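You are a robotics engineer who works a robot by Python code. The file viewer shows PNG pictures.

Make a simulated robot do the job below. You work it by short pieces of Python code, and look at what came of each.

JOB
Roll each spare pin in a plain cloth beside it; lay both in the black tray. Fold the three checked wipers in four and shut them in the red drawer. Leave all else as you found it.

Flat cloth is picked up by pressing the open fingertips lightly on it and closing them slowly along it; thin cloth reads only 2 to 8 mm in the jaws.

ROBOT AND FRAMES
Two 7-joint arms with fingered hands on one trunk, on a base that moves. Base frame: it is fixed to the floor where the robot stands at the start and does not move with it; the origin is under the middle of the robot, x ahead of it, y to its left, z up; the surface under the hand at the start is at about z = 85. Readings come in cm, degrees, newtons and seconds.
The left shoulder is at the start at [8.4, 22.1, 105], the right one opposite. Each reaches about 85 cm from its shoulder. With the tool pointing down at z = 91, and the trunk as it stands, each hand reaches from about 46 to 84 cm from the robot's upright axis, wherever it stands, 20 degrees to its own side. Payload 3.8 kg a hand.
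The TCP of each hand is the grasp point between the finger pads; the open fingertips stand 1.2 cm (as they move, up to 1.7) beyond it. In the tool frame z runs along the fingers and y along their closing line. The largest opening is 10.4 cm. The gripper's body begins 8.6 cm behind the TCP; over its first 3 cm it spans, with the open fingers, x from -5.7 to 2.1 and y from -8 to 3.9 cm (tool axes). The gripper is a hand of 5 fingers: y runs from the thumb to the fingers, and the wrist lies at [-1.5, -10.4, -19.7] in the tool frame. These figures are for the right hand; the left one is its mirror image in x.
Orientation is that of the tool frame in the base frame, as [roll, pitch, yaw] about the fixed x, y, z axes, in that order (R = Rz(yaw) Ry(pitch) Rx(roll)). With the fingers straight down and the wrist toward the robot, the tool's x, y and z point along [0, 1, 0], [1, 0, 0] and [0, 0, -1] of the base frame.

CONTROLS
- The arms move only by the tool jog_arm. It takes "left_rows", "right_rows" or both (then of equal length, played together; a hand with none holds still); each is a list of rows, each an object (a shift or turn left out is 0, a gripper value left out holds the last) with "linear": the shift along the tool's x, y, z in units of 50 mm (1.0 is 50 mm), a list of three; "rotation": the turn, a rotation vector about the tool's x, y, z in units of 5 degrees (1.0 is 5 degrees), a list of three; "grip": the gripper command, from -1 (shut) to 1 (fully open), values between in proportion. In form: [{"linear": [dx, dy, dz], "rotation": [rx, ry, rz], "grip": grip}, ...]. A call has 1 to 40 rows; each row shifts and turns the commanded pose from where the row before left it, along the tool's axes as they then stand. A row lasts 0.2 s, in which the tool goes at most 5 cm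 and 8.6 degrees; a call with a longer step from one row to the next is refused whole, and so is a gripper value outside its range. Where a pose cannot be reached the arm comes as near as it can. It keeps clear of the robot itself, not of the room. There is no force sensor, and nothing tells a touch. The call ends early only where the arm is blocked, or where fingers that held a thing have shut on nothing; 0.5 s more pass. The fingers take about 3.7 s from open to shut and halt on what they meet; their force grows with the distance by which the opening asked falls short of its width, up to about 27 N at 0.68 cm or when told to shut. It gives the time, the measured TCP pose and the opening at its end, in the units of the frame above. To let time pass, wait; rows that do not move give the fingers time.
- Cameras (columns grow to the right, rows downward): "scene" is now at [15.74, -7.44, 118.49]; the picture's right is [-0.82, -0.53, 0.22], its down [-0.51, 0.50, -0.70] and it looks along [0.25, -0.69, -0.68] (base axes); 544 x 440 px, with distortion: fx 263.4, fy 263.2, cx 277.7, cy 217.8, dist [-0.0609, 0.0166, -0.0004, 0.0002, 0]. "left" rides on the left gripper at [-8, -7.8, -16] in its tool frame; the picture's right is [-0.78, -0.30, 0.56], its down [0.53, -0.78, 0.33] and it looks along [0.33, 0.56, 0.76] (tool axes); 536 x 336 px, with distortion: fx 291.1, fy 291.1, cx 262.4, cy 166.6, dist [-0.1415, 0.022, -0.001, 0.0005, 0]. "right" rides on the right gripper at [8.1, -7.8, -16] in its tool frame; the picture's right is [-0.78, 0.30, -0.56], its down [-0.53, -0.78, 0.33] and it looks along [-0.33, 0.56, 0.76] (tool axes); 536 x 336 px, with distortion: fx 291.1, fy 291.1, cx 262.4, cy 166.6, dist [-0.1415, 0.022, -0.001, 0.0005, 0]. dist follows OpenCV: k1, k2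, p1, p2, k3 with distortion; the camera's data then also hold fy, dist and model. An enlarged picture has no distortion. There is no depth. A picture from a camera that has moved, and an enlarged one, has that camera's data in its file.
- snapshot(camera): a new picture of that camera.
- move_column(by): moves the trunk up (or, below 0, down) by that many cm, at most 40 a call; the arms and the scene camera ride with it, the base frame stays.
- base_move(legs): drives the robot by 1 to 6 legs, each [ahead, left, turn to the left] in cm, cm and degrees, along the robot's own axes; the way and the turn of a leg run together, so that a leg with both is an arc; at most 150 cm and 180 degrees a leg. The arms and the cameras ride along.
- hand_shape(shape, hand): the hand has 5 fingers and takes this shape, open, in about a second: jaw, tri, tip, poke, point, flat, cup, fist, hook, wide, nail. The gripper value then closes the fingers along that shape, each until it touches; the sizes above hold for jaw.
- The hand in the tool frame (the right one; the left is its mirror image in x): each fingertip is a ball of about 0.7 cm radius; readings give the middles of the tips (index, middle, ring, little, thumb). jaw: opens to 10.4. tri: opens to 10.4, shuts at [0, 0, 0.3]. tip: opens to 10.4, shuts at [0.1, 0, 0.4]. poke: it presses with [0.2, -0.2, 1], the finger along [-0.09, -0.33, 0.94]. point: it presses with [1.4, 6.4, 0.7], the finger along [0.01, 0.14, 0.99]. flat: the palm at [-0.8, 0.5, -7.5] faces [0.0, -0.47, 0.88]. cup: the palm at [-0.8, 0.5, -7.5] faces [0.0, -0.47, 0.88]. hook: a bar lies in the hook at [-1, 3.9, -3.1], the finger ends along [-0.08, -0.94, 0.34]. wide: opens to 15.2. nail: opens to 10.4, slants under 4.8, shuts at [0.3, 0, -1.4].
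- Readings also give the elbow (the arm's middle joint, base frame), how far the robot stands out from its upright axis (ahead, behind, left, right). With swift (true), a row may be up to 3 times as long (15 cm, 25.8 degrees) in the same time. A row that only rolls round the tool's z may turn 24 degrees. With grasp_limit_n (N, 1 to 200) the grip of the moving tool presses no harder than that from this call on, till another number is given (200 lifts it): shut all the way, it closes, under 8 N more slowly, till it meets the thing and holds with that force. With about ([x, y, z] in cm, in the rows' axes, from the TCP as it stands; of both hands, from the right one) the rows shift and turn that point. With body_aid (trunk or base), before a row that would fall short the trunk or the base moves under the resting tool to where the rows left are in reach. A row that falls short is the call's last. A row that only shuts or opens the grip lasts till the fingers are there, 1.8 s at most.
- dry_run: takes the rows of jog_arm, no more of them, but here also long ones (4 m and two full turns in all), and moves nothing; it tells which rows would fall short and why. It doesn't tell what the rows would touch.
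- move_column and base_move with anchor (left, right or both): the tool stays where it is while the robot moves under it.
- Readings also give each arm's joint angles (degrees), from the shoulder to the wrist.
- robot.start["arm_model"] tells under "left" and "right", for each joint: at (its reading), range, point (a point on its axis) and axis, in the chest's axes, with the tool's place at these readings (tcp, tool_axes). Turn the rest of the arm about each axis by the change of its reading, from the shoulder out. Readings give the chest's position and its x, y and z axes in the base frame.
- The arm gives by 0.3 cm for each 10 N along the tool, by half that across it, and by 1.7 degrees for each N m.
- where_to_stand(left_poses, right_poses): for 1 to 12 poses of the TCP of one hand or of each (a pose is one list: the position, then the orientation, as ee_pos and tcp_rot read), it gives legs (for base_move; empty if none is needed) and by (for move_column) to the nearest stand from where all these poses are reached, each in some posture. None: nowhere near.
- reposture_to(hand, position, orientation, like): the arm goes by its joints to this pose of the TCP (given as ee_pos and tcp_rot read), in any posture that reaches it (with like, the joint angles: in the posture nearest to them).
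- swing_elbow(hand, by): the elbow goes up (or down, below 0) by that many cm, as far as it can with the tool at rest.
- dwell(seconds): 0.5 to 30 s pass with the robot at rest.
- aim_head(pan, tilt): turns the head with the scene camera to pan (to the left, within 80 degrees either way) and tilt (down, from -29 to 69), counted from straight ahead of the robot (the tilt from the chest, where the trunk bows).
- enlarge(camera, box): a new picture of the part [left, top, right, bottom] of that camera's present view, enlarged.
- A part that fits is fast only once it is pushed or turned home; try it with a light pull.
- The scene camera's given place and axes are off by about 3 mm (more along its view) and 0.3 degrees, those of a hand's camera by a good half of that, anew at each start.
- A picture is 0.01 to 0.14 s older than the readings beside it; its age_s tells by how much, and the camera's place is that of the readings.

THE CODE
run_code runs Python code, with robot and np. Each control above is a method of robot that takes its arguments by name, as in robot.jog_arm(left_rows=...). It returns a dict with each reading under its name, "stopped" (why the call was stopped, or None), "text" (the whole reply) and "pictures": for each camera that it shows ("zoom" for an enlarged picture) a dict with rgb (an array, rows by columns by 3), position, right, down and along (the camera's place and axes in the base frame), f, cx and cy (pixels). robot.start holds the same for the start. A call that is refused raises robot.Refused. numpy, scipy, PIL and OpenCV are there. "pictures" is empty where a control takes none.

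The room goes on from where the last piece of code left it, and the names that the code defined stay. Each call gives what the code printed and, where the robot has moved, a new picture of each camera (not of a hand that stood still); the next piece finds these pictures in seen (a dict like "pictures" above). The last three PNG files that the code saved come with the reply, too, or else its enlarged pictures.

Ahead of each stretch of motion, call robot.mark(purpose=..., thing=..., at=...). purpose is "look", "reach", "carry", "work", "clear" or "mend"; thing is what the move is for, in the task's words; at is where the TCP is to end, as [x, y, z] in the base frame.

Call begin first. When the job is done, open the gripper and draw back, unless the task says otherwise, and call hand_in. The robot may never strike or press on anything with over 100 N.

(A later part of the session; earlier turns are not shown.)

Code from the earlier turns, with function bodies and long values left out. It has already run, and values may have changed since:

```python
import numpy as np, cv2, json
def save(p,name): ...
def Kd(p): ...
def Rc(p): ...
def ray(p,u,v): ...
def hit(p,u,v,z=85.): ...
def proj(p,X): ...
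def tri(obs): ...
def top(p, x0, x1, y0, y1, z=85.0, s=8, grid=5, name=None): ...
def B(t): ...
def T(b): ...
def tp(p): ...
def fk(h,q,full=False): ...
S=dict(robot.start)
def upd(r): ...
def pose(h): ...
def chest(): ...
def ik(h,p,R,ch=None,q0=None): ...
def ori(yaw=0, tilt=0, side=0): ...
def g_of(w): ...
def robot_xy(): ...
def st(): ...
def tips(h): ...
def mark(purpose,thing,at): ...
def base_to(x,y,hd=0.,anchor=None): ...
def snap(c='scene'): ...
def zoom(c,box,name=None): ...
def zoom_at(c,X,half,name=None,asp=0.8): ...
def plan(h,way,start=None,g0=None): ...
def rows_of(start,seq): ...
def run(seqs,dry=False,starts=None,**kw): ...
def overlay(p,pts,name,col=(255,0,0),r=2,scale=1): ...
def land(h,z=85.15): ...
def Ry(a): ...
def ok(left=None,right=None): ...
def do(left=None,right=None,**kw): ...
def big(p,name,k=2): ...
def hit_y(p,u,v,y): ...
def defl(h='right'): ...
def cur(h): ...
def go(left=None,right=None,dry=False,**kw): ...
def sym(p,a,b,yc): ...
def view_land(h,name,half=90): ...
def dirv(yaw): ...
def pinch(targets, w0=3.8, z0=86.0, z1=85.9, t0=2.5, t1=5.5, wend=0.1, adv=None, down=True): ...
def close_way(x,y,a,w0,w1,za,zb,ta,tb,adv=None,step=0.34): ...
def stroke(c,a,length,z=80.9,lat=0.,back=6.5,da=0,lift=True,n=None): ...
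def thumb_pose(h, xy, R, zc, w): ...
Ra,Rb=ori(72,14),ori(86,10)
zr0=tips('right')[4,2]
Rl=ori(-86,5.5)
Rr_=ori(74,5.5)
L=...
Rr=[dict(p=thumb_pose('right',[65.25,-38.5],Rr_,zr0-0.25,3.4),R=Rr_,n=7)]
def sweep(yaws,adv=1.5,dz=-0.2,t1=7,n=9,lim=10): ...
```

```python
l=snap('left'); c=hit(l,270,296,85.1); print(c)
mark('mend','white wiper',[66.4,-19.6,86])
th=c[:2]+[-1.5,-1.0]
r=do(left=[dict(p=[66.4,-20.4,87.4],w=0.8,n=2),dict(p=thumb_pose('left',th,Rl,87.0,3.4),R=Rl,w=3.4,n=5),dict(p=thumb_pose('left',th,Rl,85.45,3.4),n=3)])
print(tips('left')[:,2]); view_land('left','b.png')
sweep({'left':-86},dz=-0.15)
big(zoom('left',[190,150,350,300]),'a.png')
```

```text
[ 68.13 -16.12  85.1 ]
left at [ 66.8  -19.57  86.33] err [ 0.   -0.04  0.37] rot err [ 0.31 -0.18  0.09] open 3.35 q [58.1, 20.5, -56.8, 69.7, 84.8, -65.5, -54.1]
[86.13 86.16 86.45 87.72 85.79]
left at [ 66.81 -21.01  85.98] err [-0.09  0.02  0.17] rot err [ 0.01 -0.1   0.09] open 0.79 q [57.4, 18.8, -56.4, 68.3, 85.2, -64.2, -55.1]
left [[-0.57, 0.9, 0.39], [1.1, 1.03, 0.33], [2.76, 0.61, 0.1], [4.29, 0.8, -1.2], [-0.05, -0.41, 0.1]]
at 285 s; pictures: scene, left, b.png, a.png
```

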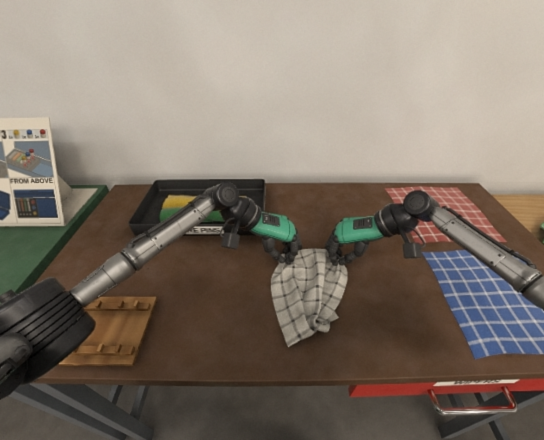

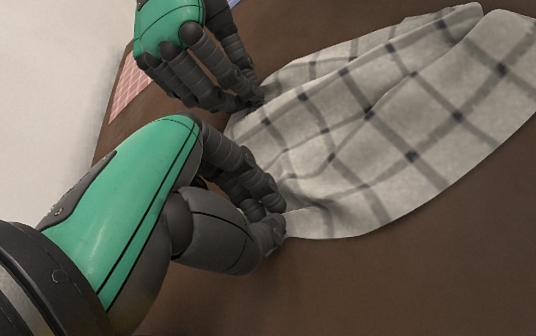

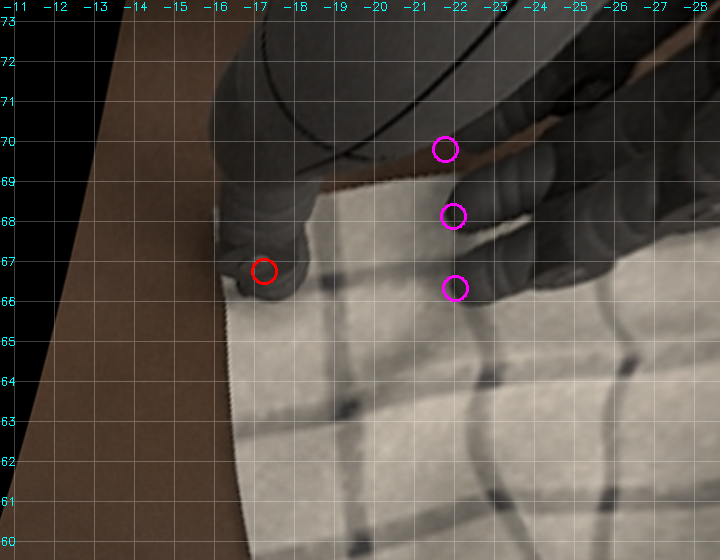

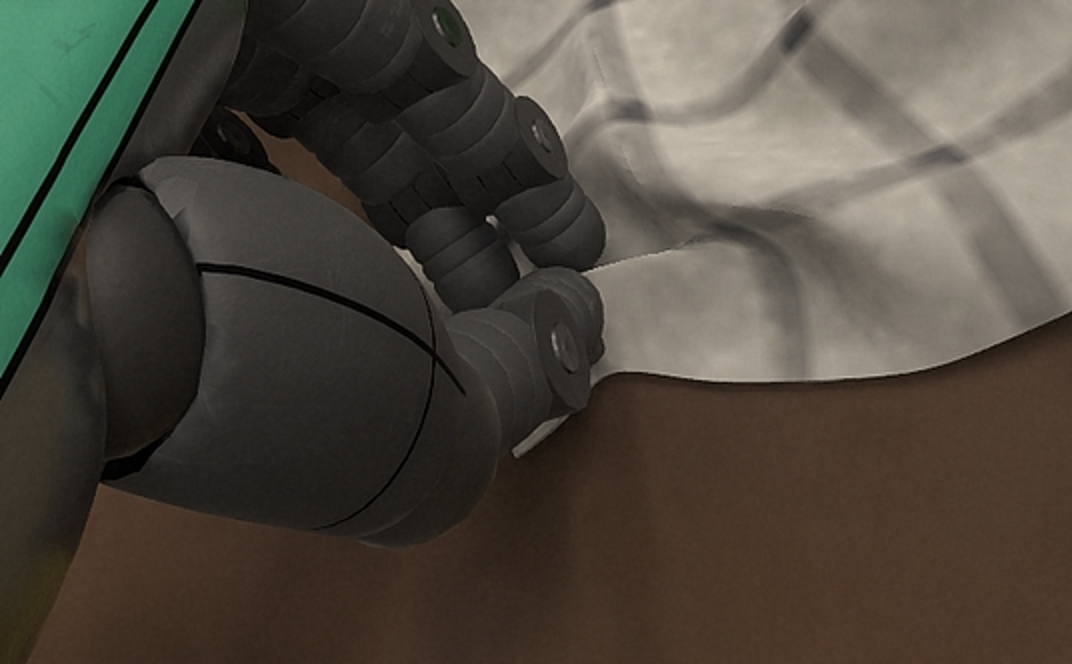

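```python
mark('work','white wiper',[68,-14.5,113])
L=[dict(p=[66.8,-19.8,89],R=ori(-87,4),n=3),dict(p=[66.5,-17.2,97],R=Ry(-12)@ori(-88,2),n=4),dict(p=[67,-15.3,106],R=Ry(-26)@ori(-88,2),n=4),dict(p=[68,-14.3,113],R=Ry(-35)@ori(-88,2),n=4)]
Rr=[dict(p=[66.5,-35,89.3],R=ori(80,4),n=3),dict(p=[66.5,-34,97],R=Ry(-12)@ori(86,2),n=4),dict(p=[67,-32.6,106],R=Ry(-26)@ori(88,2),n=4),dict(p=[68,-31.8,113],R=Ry(-35)@ori(88,2),n=4)]
r=do(L,Rr)
big(zoom_at('scene',[67,-23,100],110),'c.png')
```

```text
STOPPED stopped in row 7 (left hand): the held thing left the tool; the commanded pose is now the measured one
left at [ 66.49 -17.47  96.18] err [ -1.51  -3.17 -16.82] rot err [-0.34 24.08  0.12] open 0.0 q [62.7, 29.0, -54.3, 88.5, 79.8, -69.6, -45.6]
right at [ 66.44 -34.2   96.2 ] err [ -1.56  -2.4  -16.8 ] rot err [ 1.17 24.25 -2.49] open 0.43 q [58.8, 46.8, -49.0, 91.3, 92.5, -70.7, -57.9]
at 287 s; pictures: scene, right, left, c.png
```

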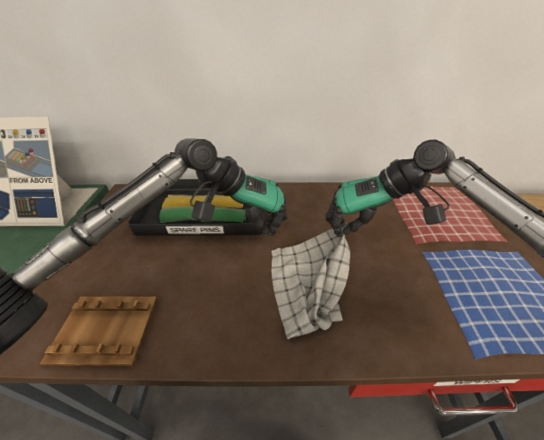

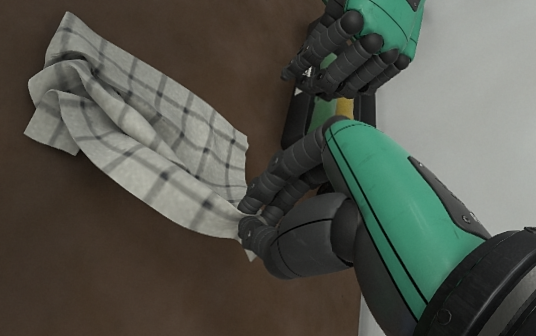

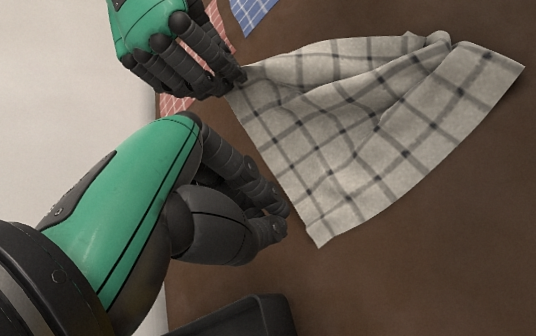

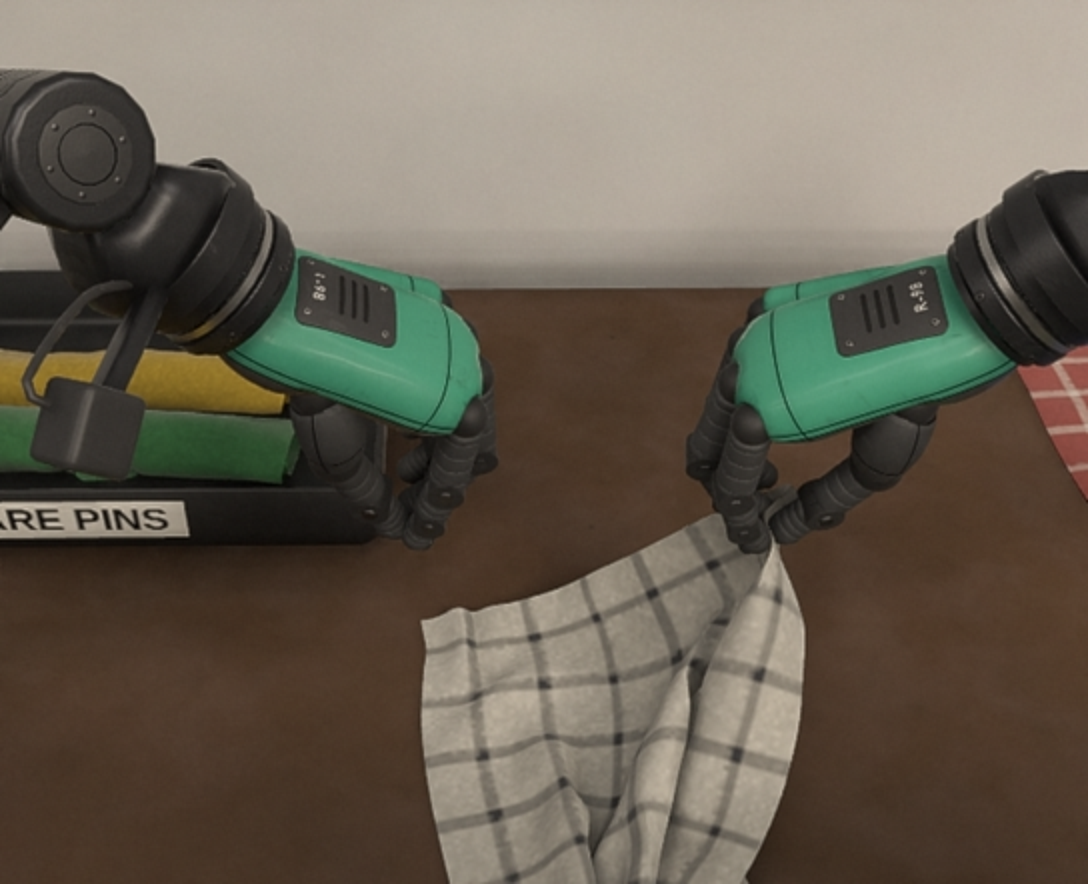

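```python
mark('mend','white wiper',[66.5,-21,86.3])
L=[dict(p=[66.5,-15.5,93],R=ori(-35,0),w=5.5,n=9)]
Rr=[dict(p=[65.5,-34.5,101.5],R=Ry(-18)@ori(86,2),n=6)]
r=do(L,Rr)
big(zoom_at('scene',[66,-25,92],80),'c.png'); big(zoom('left',[200,20,536,300]),'a.png'); big(zoom('right',[60,0,380,280]),'b.png')
```

```text
left at [ 66.45 -15.49  93.07] err [-0.05  0.01  0.07] rot err [-0.34 -0.13  0.09] open 5.22 q [55.7, 31.3, -54.9, 100.1, 46.5, -70.4, 20.1]
right at [ 65.47 -34.52 101.49] err [-0.03 -0.02 -0.01] rot err [0.2  0.04 0.06] open 0.43 q [59.5, 51.7, -45.3, 100.5, 92.0, -69.8, -55.8]
at 291 s; pictures: scene, right, left, c.png, a.png, b.png
```

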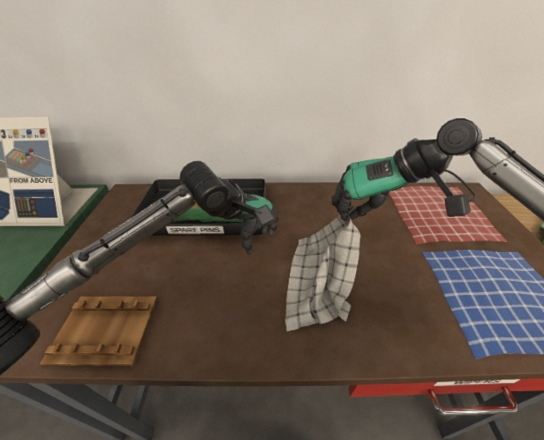

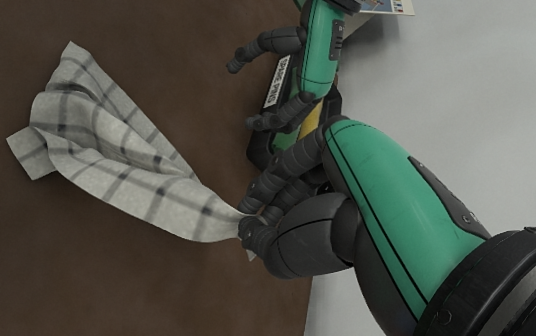

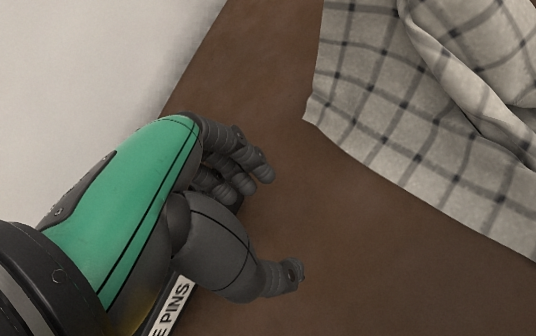

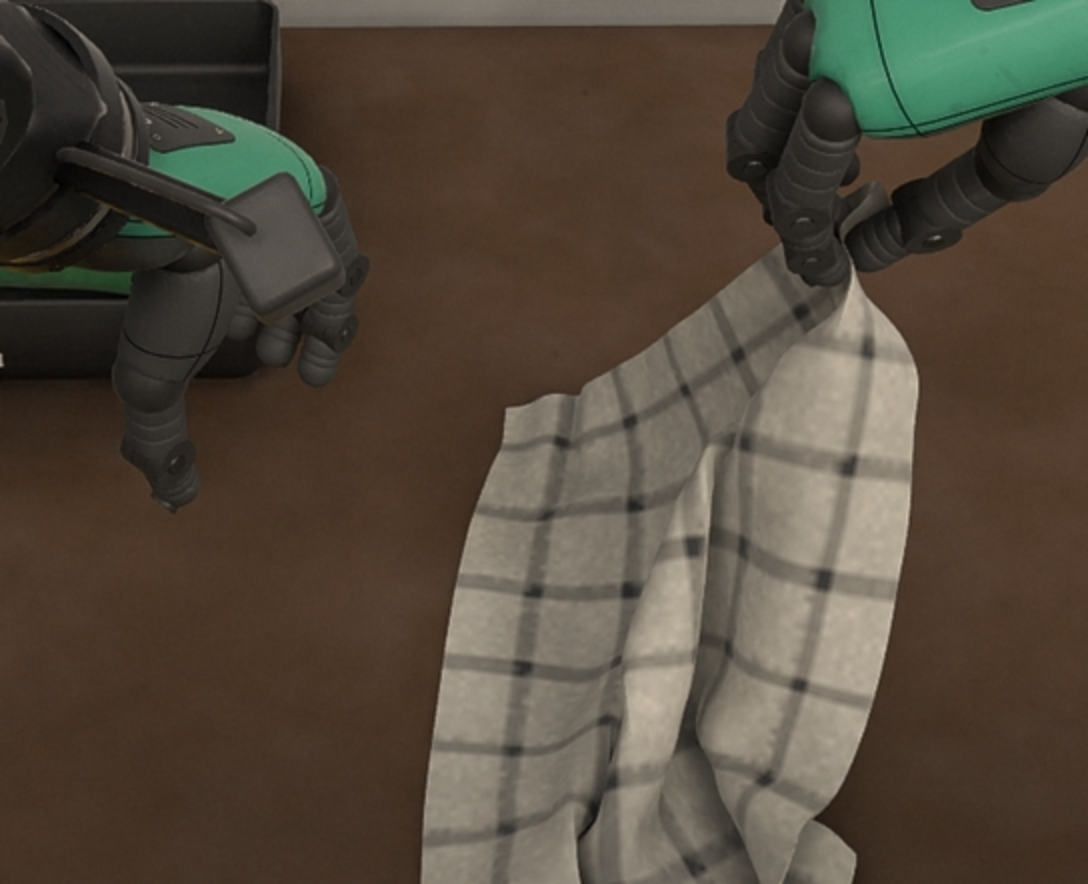

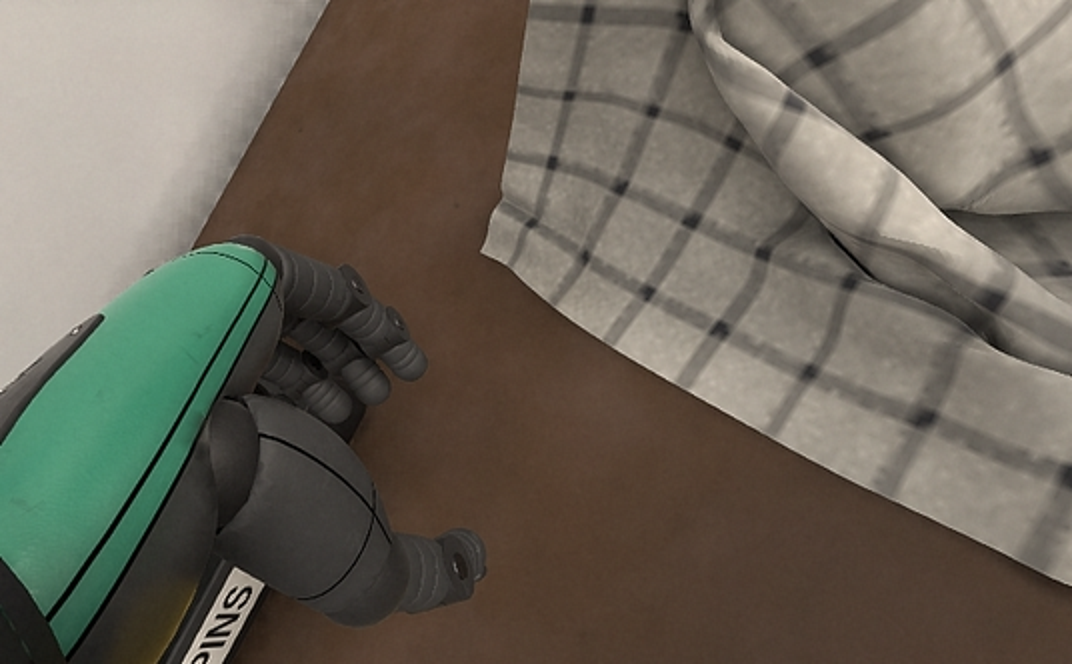

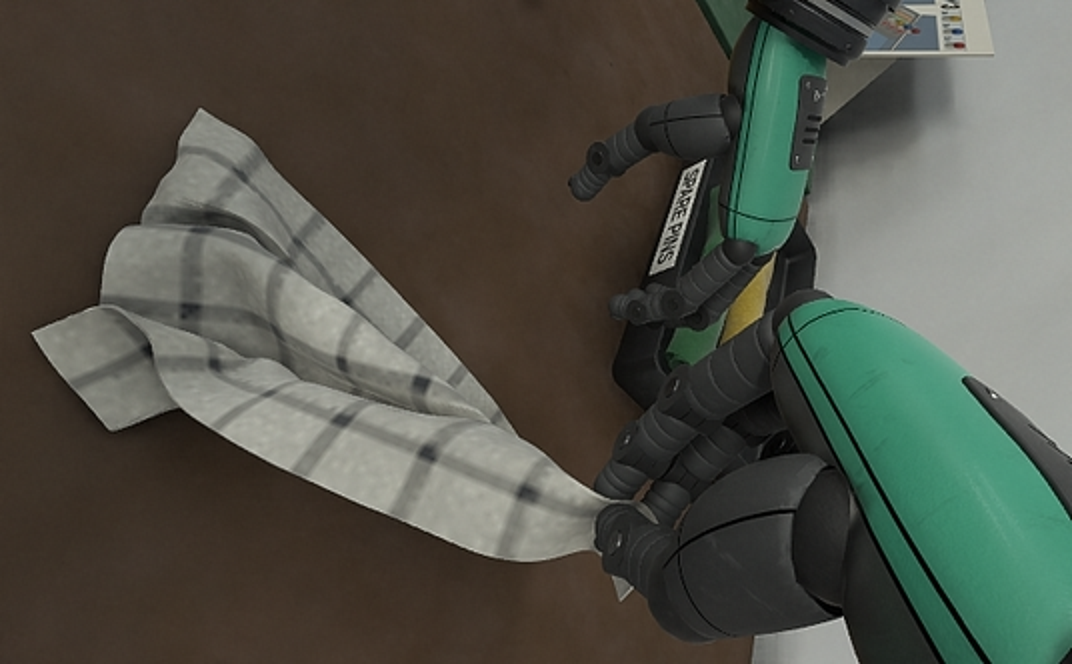

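```python
zs=zoom_at('scene',[66,-25,92],80); zl=zoom('left',[200,20,536,300])
zs2=dict(zs); zs2['position']=zs['position']+np.array([0,-0.7,0])
for nm,a,b in [('corner',(505,408),(482,251)),('hem1',(570,394),(503,199)),('hem2',(615,370),(506,157)),('hem3',(665,335),(516,92)),('d11',(562,441),(531,223)),('d12',(630,421),(552,162)),('d13',(685,389),(569,95)),('d21',(546,515),(585,257)),('d22',(636,506),(620,189))]:
    print(nm,tri([(zs2,a[0]/2,a[1]/2),(zl,b[0]/2,b[1]/2)]))
print(hit(zl,241,125.5,85.1),hit(zs2,252.5,204,85.1))
```

```text
corner (array([ 73.63, -25.32,  85.73]), [array([-0.4,  0.6]), array([-0.2, -0.5])])
hem1 (array([ 72.8 , -27.66,  87.28]), [array([-0.4,  0.9]), array([-0.4, -0.6])])
hem2 (array([ 73.02, -29.31,  88.32]), [array([-0.3,  0.9]), array([-0.5, -0.5])])
hem3 (array([ 71.75, -30.69,  91.29]), [array([-0.2,  1.1]), array([-0.7, -0.6])])
d11 (array([ 71.52, -27.31,  86.03]), [array([-0.6,  1. ]), array([-0.4, -0.8])])
d12 (array([ 70.77, -29.63,  87.89]), [array([-0.4,  0.9]), array([-0.4, -0.6])])
d13 (array([ 69.64, -31.17,  90.64]), [array([-0.4,  1.2]), array([-0.7, -0.8])])
d21 (array([ 68.21, -26.43,  85.64]), [array([-0.7,  0.8]), array([-0.2, -0.7])])
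d22 (array([ 67.73, -29.57,  86.59]), [array([-0.8,  1.3]), array([-0.5, -1.1])])
[ 74.06 -25.49  85.1 ] [ 74.31 -25.43  85.1 ]
at 295 s; pictures: 506_zoom.png, 507_zoom.png
```

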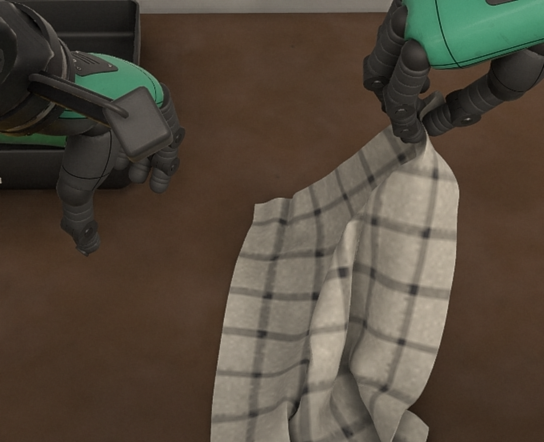

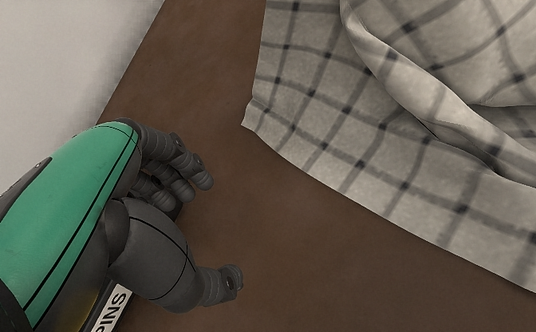

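```python
L=[dict(p=[72,-21.5,92],R=ori(-42,0),w=5.0,n=5)]
Rr=[dict(p=[70,-37.5,101.5],R=Ry(-14)@ori(86,2),n=5)]
r=do(L,Rr)
zs=zoom_at('scene',[72,-28,90],55); big(zs,'c.png'); zl=zoom('left',[200,40,460,260]); big(zl,'a.png')
```

```text
left at [ 71.92 -21.46  92.  ] err [-0.08  0.04  0.  ] rot err [ 0.14  0.01 -0.01] open 5.0 q [62.7, 16.4, -57.4, 77.1, 50.1, -65.3, 6.6]
right at [ 69.93 -37.47 101.55] err [-0.07  0.03  0.05] rot err [-0.11 -0.23 -0.21] open 0.43 q [65.1, 45.1, -45.8, 83.5, 94.1, -76.8, -63.5]
at 300 s; pictures: scene, right, left, c.png, a.png
```

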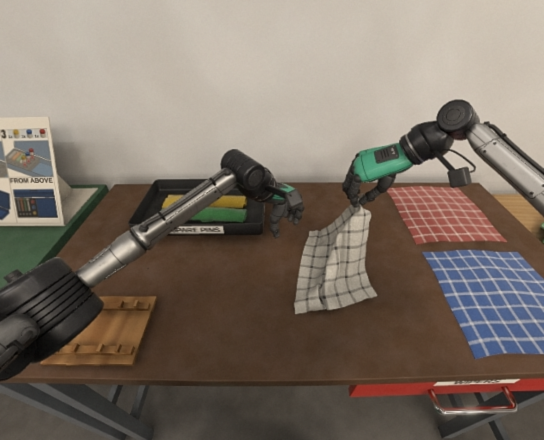

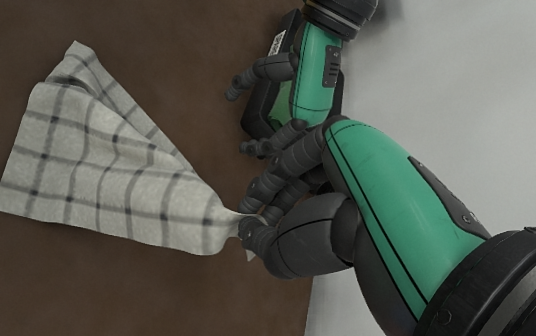

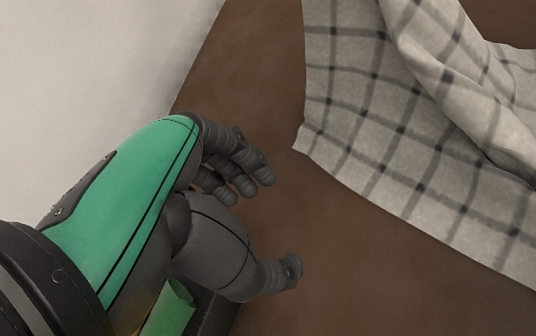

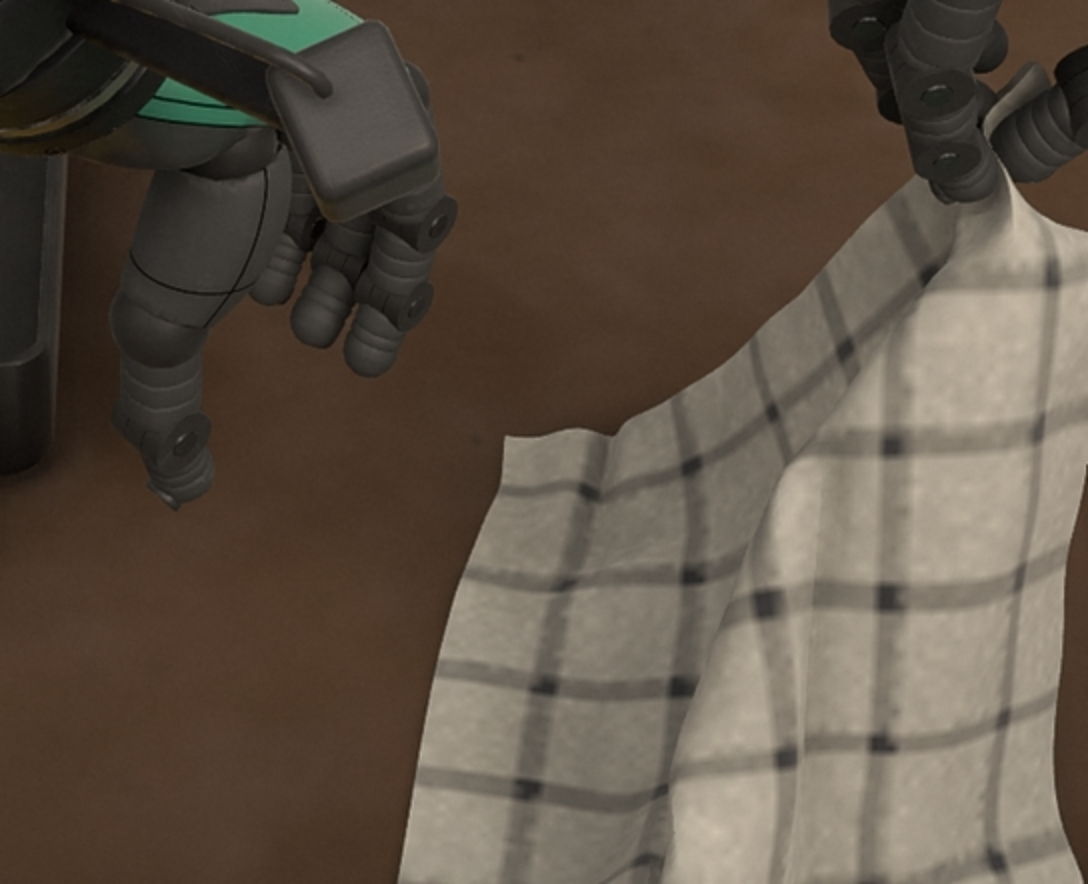

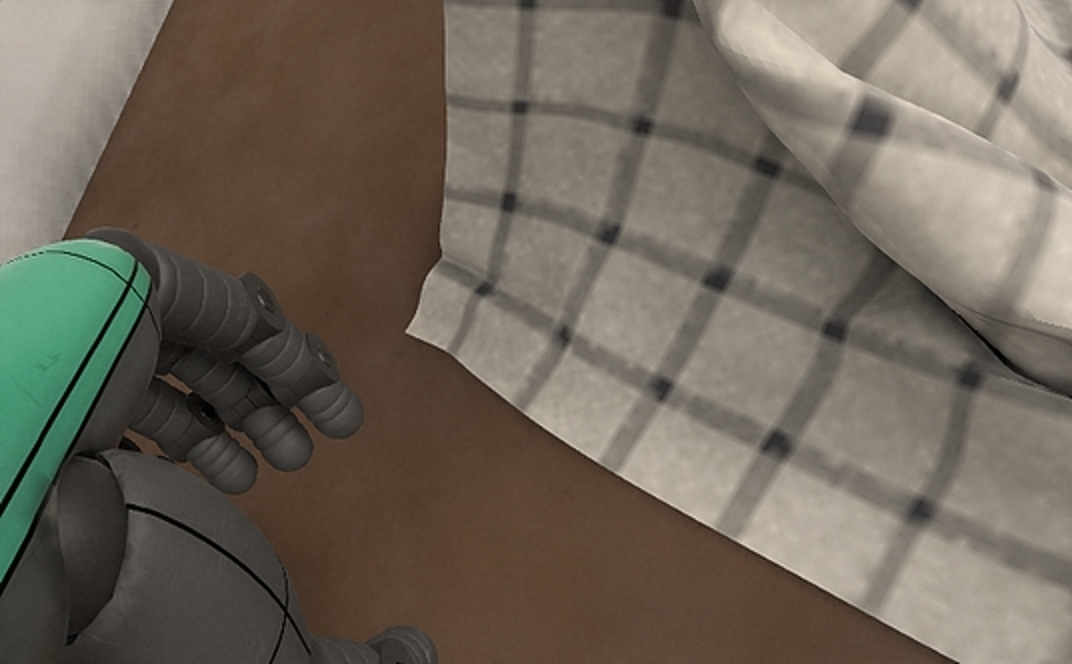

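```python
zs2=dict(zs); zs2['position']=zs['position']+np.array([0,-0.7,0])
for nm,a,b in [('corner',(504,436),(405,331)),('hem1',(600,433),(440,258)),('hem2',(678,393),(444,195)),('hem3',(752,337),(446,101)),('d11',(590,492),(484,290)),('d12',(691,466),(508,202)),('d13',(773,411),(519,106)),('d21',(564,584),(563,335)),('d22',(693,575),(608,234))]:
    print(nm,tri([(zs2,a[0]/2,a[1]/2),(zl,b[0]/2,b[1]/2)]))
print(hit(zl,202.5,165.5,85.1),hit(zs2,252,218,85.1))
```

```text
corner (array([ 77.09, -28.43,  85.51]), [array([-0.4,  0.2]), array([-0.1, -0.3])])
hem1 (array([ 76.05, -30.86,  86.62]), [array([ 0. , -0.1]), array([-0. ,  0.1])])
hem2 (array([ 76.13, -32.74,  87.83]), [array([-1.9,  2.2]), array([-1. , -2.2])])
hem3 (array([ 75.08, -34.18,  90.8 ]), [array([-0.9,  1.5]), array([-0.9, -1.2])])
d11 (array([ 74.55, -30.4 ,  85.79]), [array([-1.6,  1. ]), array([-0.3, -1.4])])
d12 (array([ 73.96, -32.86,  87.32]), [array([-1.,  1.]), array([-0.4, -1.1])])
d13 (array([ 73.02, -34.45,  90.14]), [array([-0.9,  1.3]), array([-0.7, -1.2])])
d21 (array([ 71.35, -29.38,  85.66]), [array([-0.9,  0.4]), array([-0.1, -0.8])])
d22 (array([ 70.73, -32.49,  86.59]), [array([-1.5,  1. ]), array([-0.4, -1.4])])
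[ 77.38 -28.52  85.1 ] [ 77.54 -28.52  85.1 ]
at 300 s; pictures: none, as the robot has not moved
```

```python
L=[dict(p=[73.5,-25.5,92],R=ori(-38,0),n=4),dict(p=[75.0,-31.0,90.5],R=ori(-35,1),n=3),dict(p=[75.0,-31.3,86.15],n=3)]
Rr=[dict(p=[70,-37.5,101.5],R=Ry(6)@ori(86,22),n=5)]
r=do(L,Rr); print(tips('left'))
zs=zoom_at('scene',[72,-28,90],55); big(zs,'c.png'); zl=zoom('left',[170,60,400,300]); big(zl,'a.png')
```

```text
left at [ 74.89 -31.31  86.21] err [-0.11 -0.01  0.06] rot err [0.14 0.02 0.19] open 5.04 q [72.3, -2.8, -76.7, 47.4, 52.2, -48.5, 19.2]
right at [ 69.96 -37.53 101.49] err [-0.04 -0.03 -0.01] rot err [-0.18 -0.07 -0.17] open 0.43 q [66.9, 35.5, -40.7, 57.0, 110.8, -89.7, -68.9]
[[ 77.13 -33.63  85.93]
 [ 78.2  -32.26  85.86]
 [ 79.21 -30.87  86.32]
 [ 80.24 -29.74  87.47]
 [ 72.2  -29.42  85.9 ]]
at 303 s; pictures: scene, right, left, c.png, a.png
```

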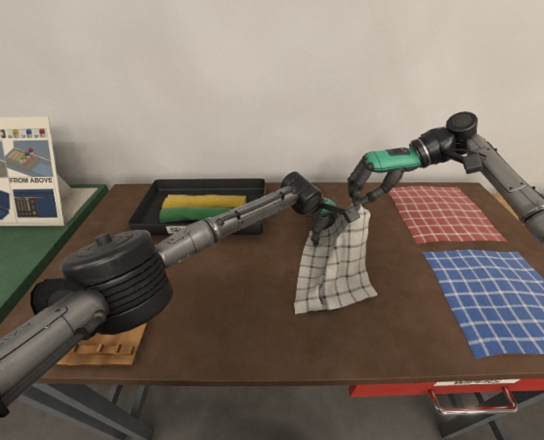

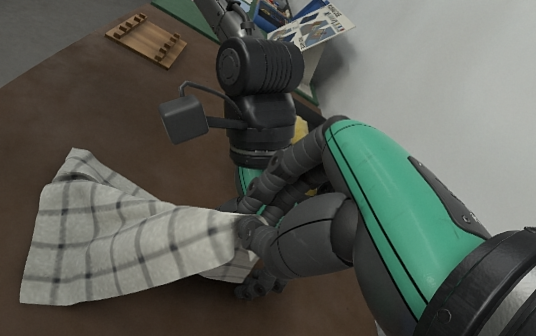

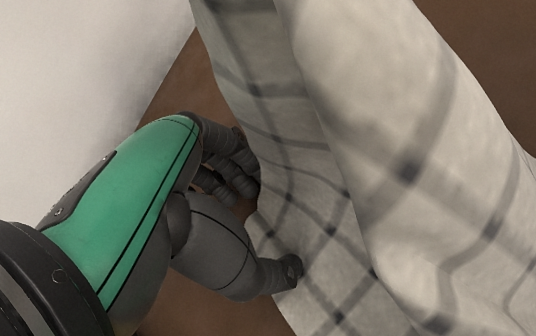

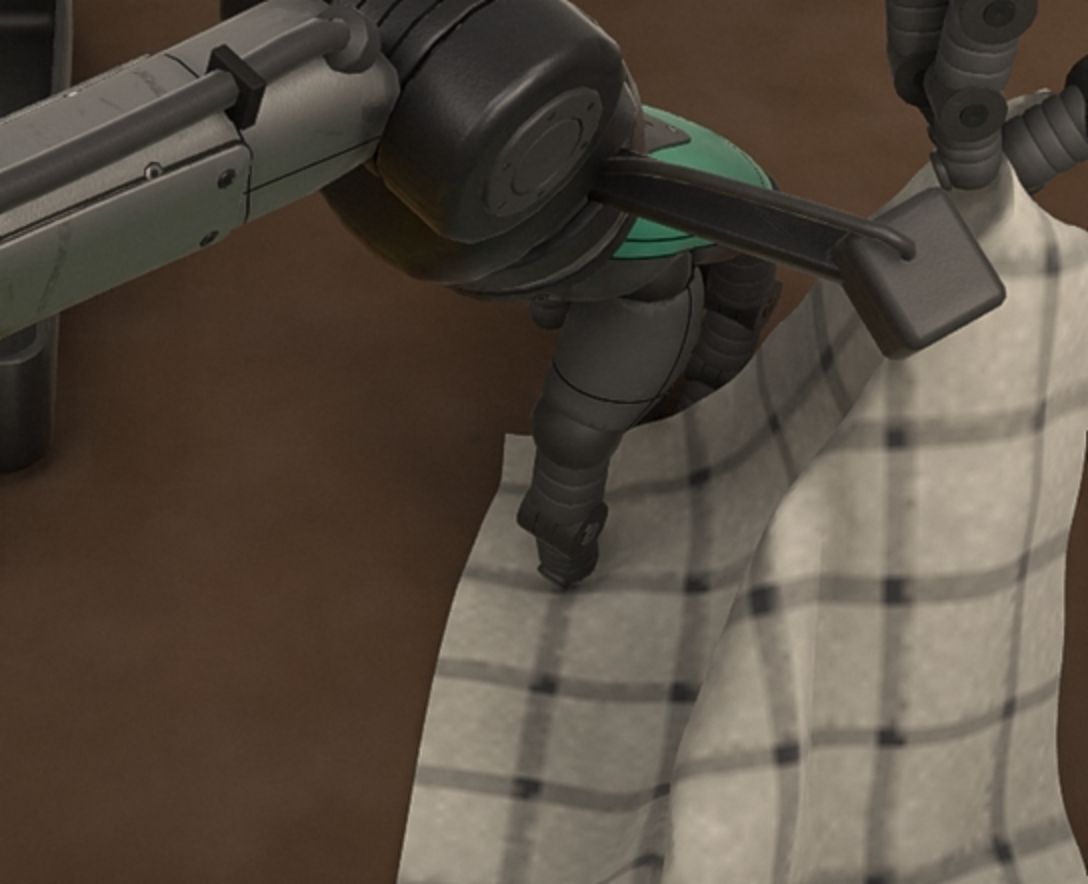

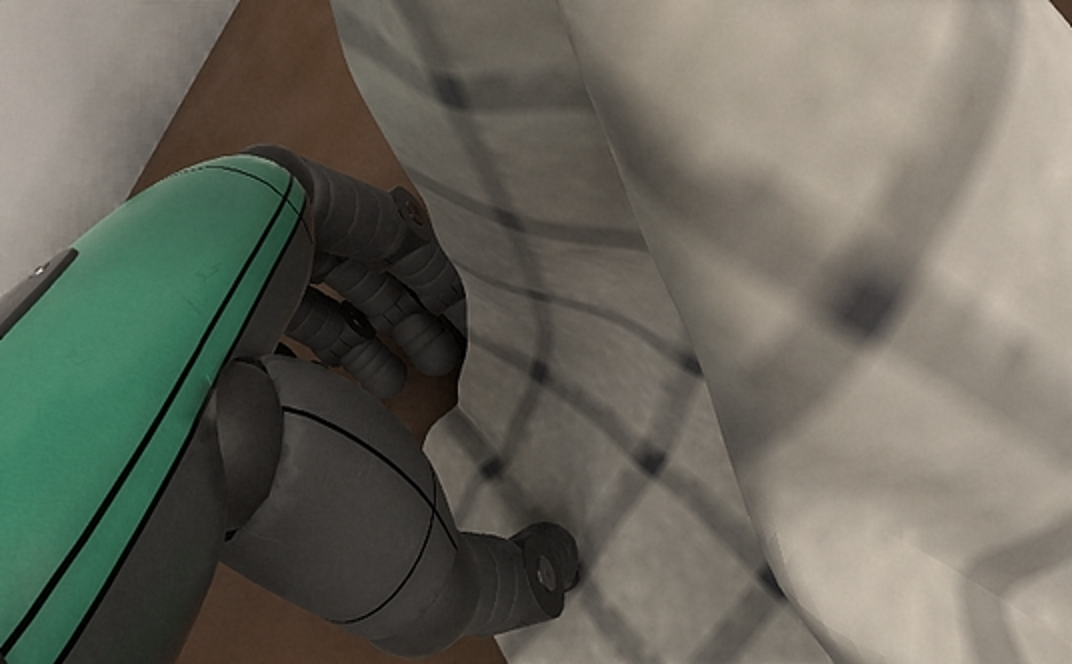

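```python
st()
ps=snap('scene'); big(ps,'s.png')
pl=snap('left'); big(pl,'l.png')
pr=snap('right'); big(pr,'r.png')
```

```text
t 303.3 stop None base [ 12.64 -18.58  -0.31] chest [ 12.43 -18.63 120.82]
left [ 74.89 -31.31  86.21] y [ 0.82 -0.57  0.02] z [ 0.01 -0.01 -1.  ] open 5.04 q [72.3, -2.8, -76.7, 47.4, 52.2, -48.5, 19.2]
right [ 69.96 -37.53 101.49] y [0.11 0.93 0.36] z [-0.07  0.37 -0.93] open 0.43 q [66.9, 35.5, -40.7, 57.0, 110.8, -89.7, -68.9]
at 303 s; pictures: s.png, l.png, r.png
```

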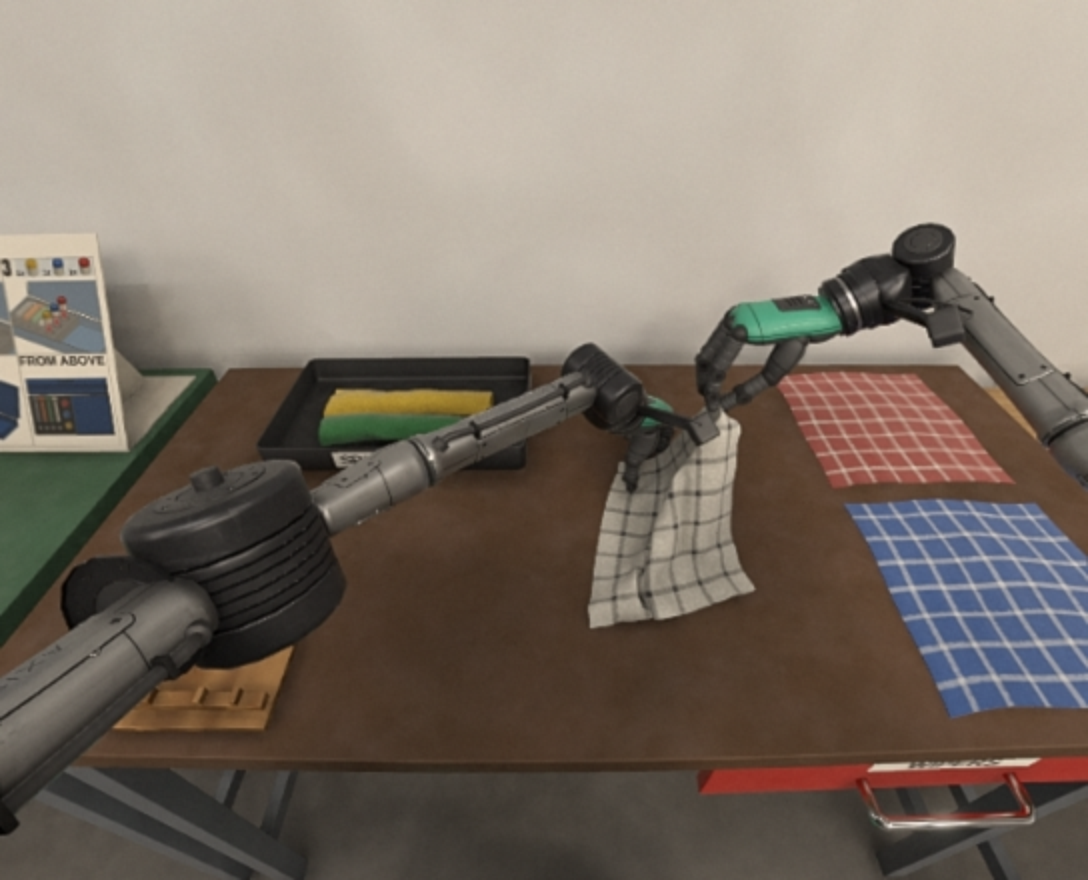

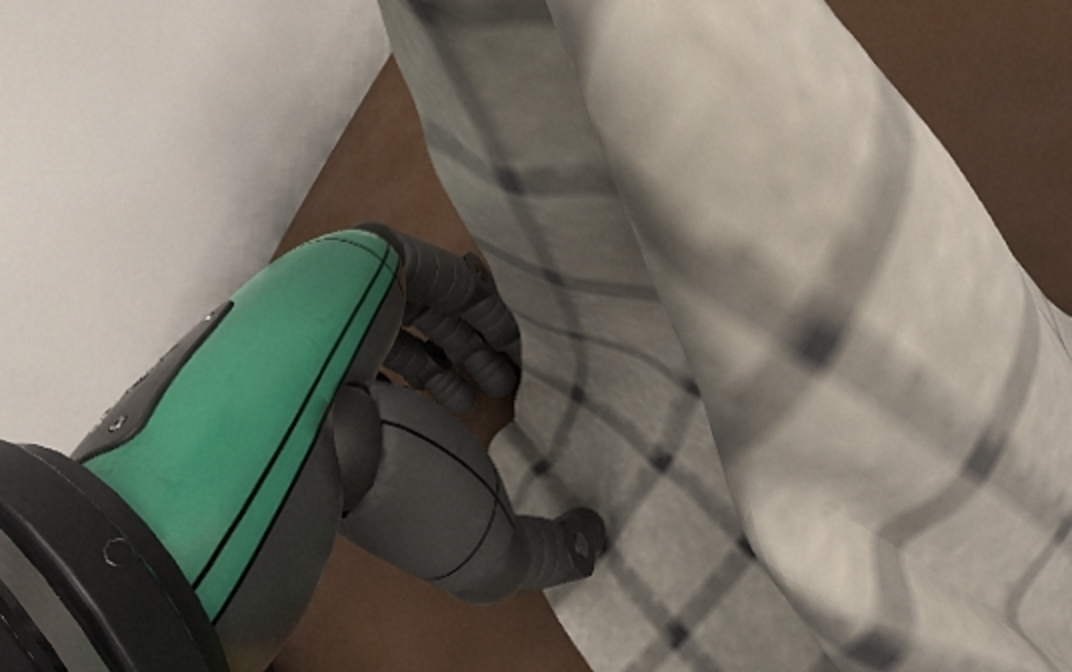

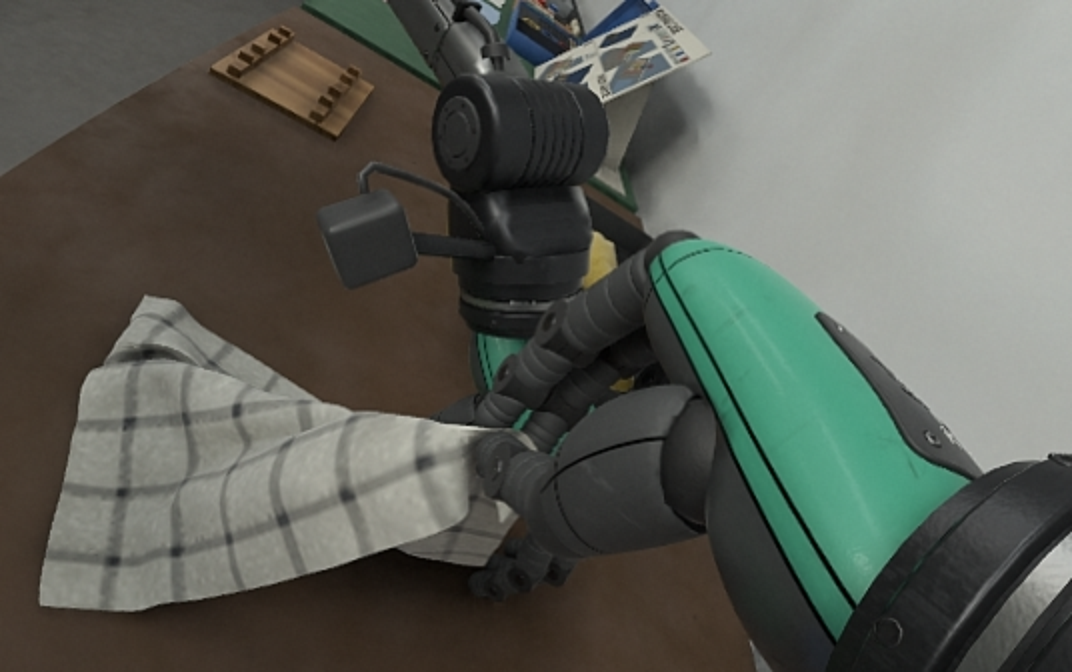

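```python
mark('reach','white checked wiper',[75.5,-31.6,86])
p=cur('left')[0]; print(p, tips('left').round(2))
d=dirv(-35)*0.6
do([dict(p=[p[0]+d[0],p[1]+d[1],p[2]-0.1],R=ori(-35,4),w=0,n=9),dict(n=2)],None,grasp_limit_n=10)
print(S['left_fingertips']); st()
pl=snap('left'); big(pl,'l.png')
zoom_at('left',pose('left')[0],70,'lz.png')
```

```text
[ 75.   -31.3   86.15] [[ 77.13 -33.63  85.93]
 [ 78.2  -32.26  85.86]
 [ 79.21 -30.87  86.32]
 [ 80.24 -29.74  87.47]
 [ 72.2  -29.42  85.9 ]]
left at [ 75.41 -31.63  86.25] err [-0.08  0.01  0.2 ] rot err [-0.11  0.2   0.19] open 0.0 q [74.3, -1.5, -82.7, 48.5, 54.7, -43.3, 23.0]
[[-0.74, 0.24, 0.46], [1.06, 0.18, 0.46], [2.8, 0.04, 0.01], [4.39, 0.21, -1.18], [0.03, -0.97, 0.42]]
t 306.0 stop None base [ 12.64 -18.58  -0.31] chest [ 12.38 -18.61 120.85]
left [ 75.41 -31.63  86.25] y [ 0.82 -0.57  0.07] z [ 0.05 -0.04 -1.  ] open 0.0 q [74.3, -1.5, -82.7, 48.5, 54.7, -43.3, 23.0]
right [ 69.93 -37.51 101.51] y [0.11 0.93 0.36] z [-0.07  0.37 -0.93] open 0.43 q [66.8, 35.5, -40.7, 57.0, 110.8, -89.7, -69.0]
at 306 s; pictures: scene, left, l.png, lz.png
```

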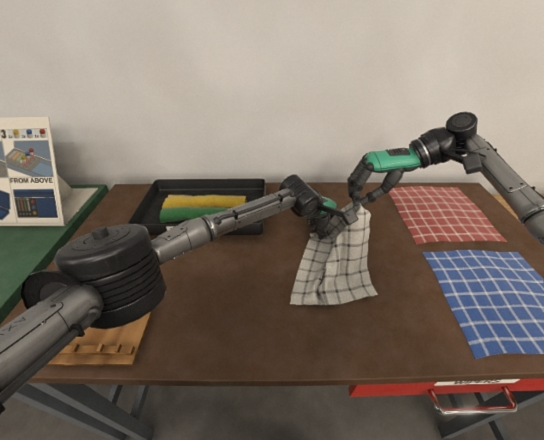

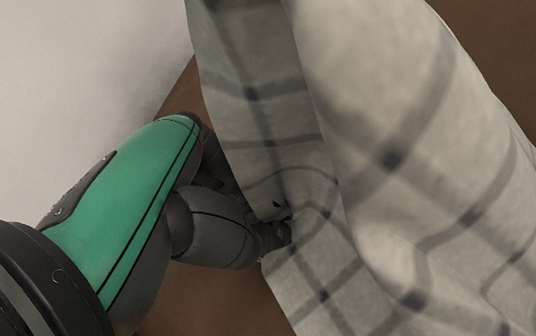

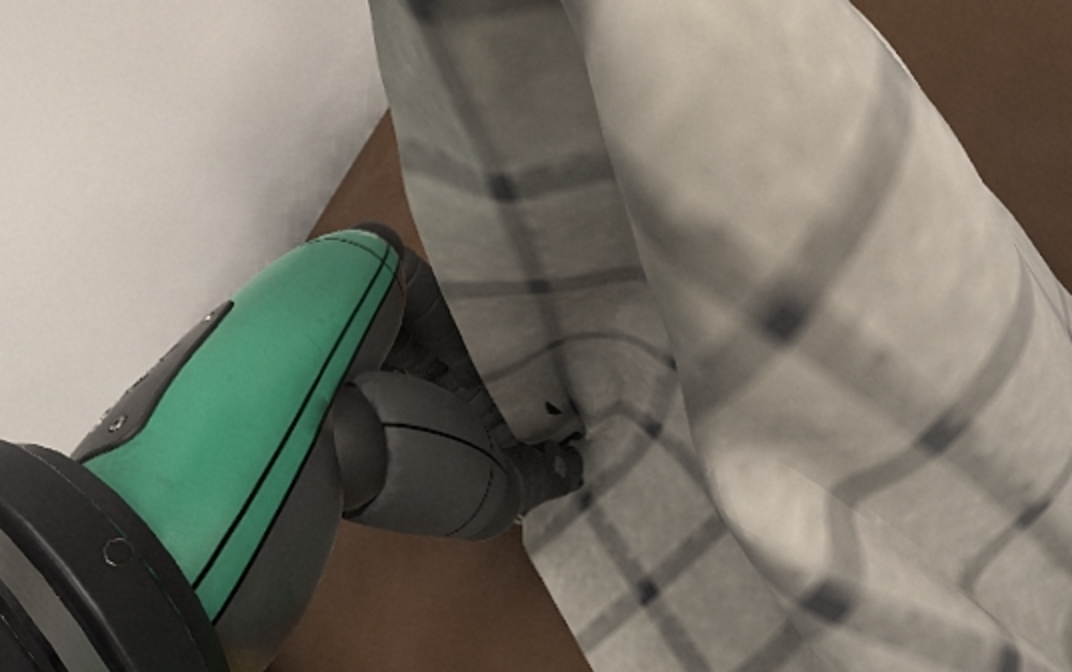

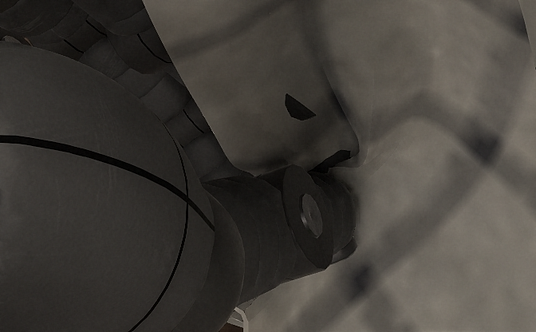

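```python
mark('work','white checked wiper',[72,-23.5,94])
do([dict(p=[75,-30.6,88.5],R=ori(-35,4),n=3),dict(p=[72,-23.5,94],R=ori(-42,6),n=6)],None)
print(S['left_fingertips']); st()
pl=snap('left'); big(pl,'l.png')
zoom_at('scene',[66,-30,90],80,'sz.png')
```

```text
left at [ 71.92 -23.57  94.1 ] err [-0.08 -0.07  0.1 ] rot err [0.27 0.3  0.19] open 0.0 q [77.6, 22.6, -79.3, 81.2, 60.3, -50.6, 20.1]
[[-0.63, 0.31, 0.42], [1.17, 0.01, 0.36], [2.8, 0.04, 0.01], [4.39, 0.21, -1.18], [0.03, -0.97, 0.42]]
t 308.4 stop None base [ 12.64 -18.58  -0.31] chest [ 12.42 -18.62 120.85]
left [ 71.92 -23.57  94.1 ] y [ 0.74 -0.66  0.1 ] z [ 0.07 -0.07 -1.  ] open 0.0 q [77.6, 22.6, -79.3, 81.2, 60.3, -50.6, 20.1]
right [ 69.96 -37.51 101.49] y [0.11 0.93 0.36] z [-0.07  0.37 -0.93] open 0.43 q [66.8, 35.5, -40.7, 57.0, 110.8, -89.7, -69.0]
at 308 s; pictures: scene, left, l.png, sz.png
```

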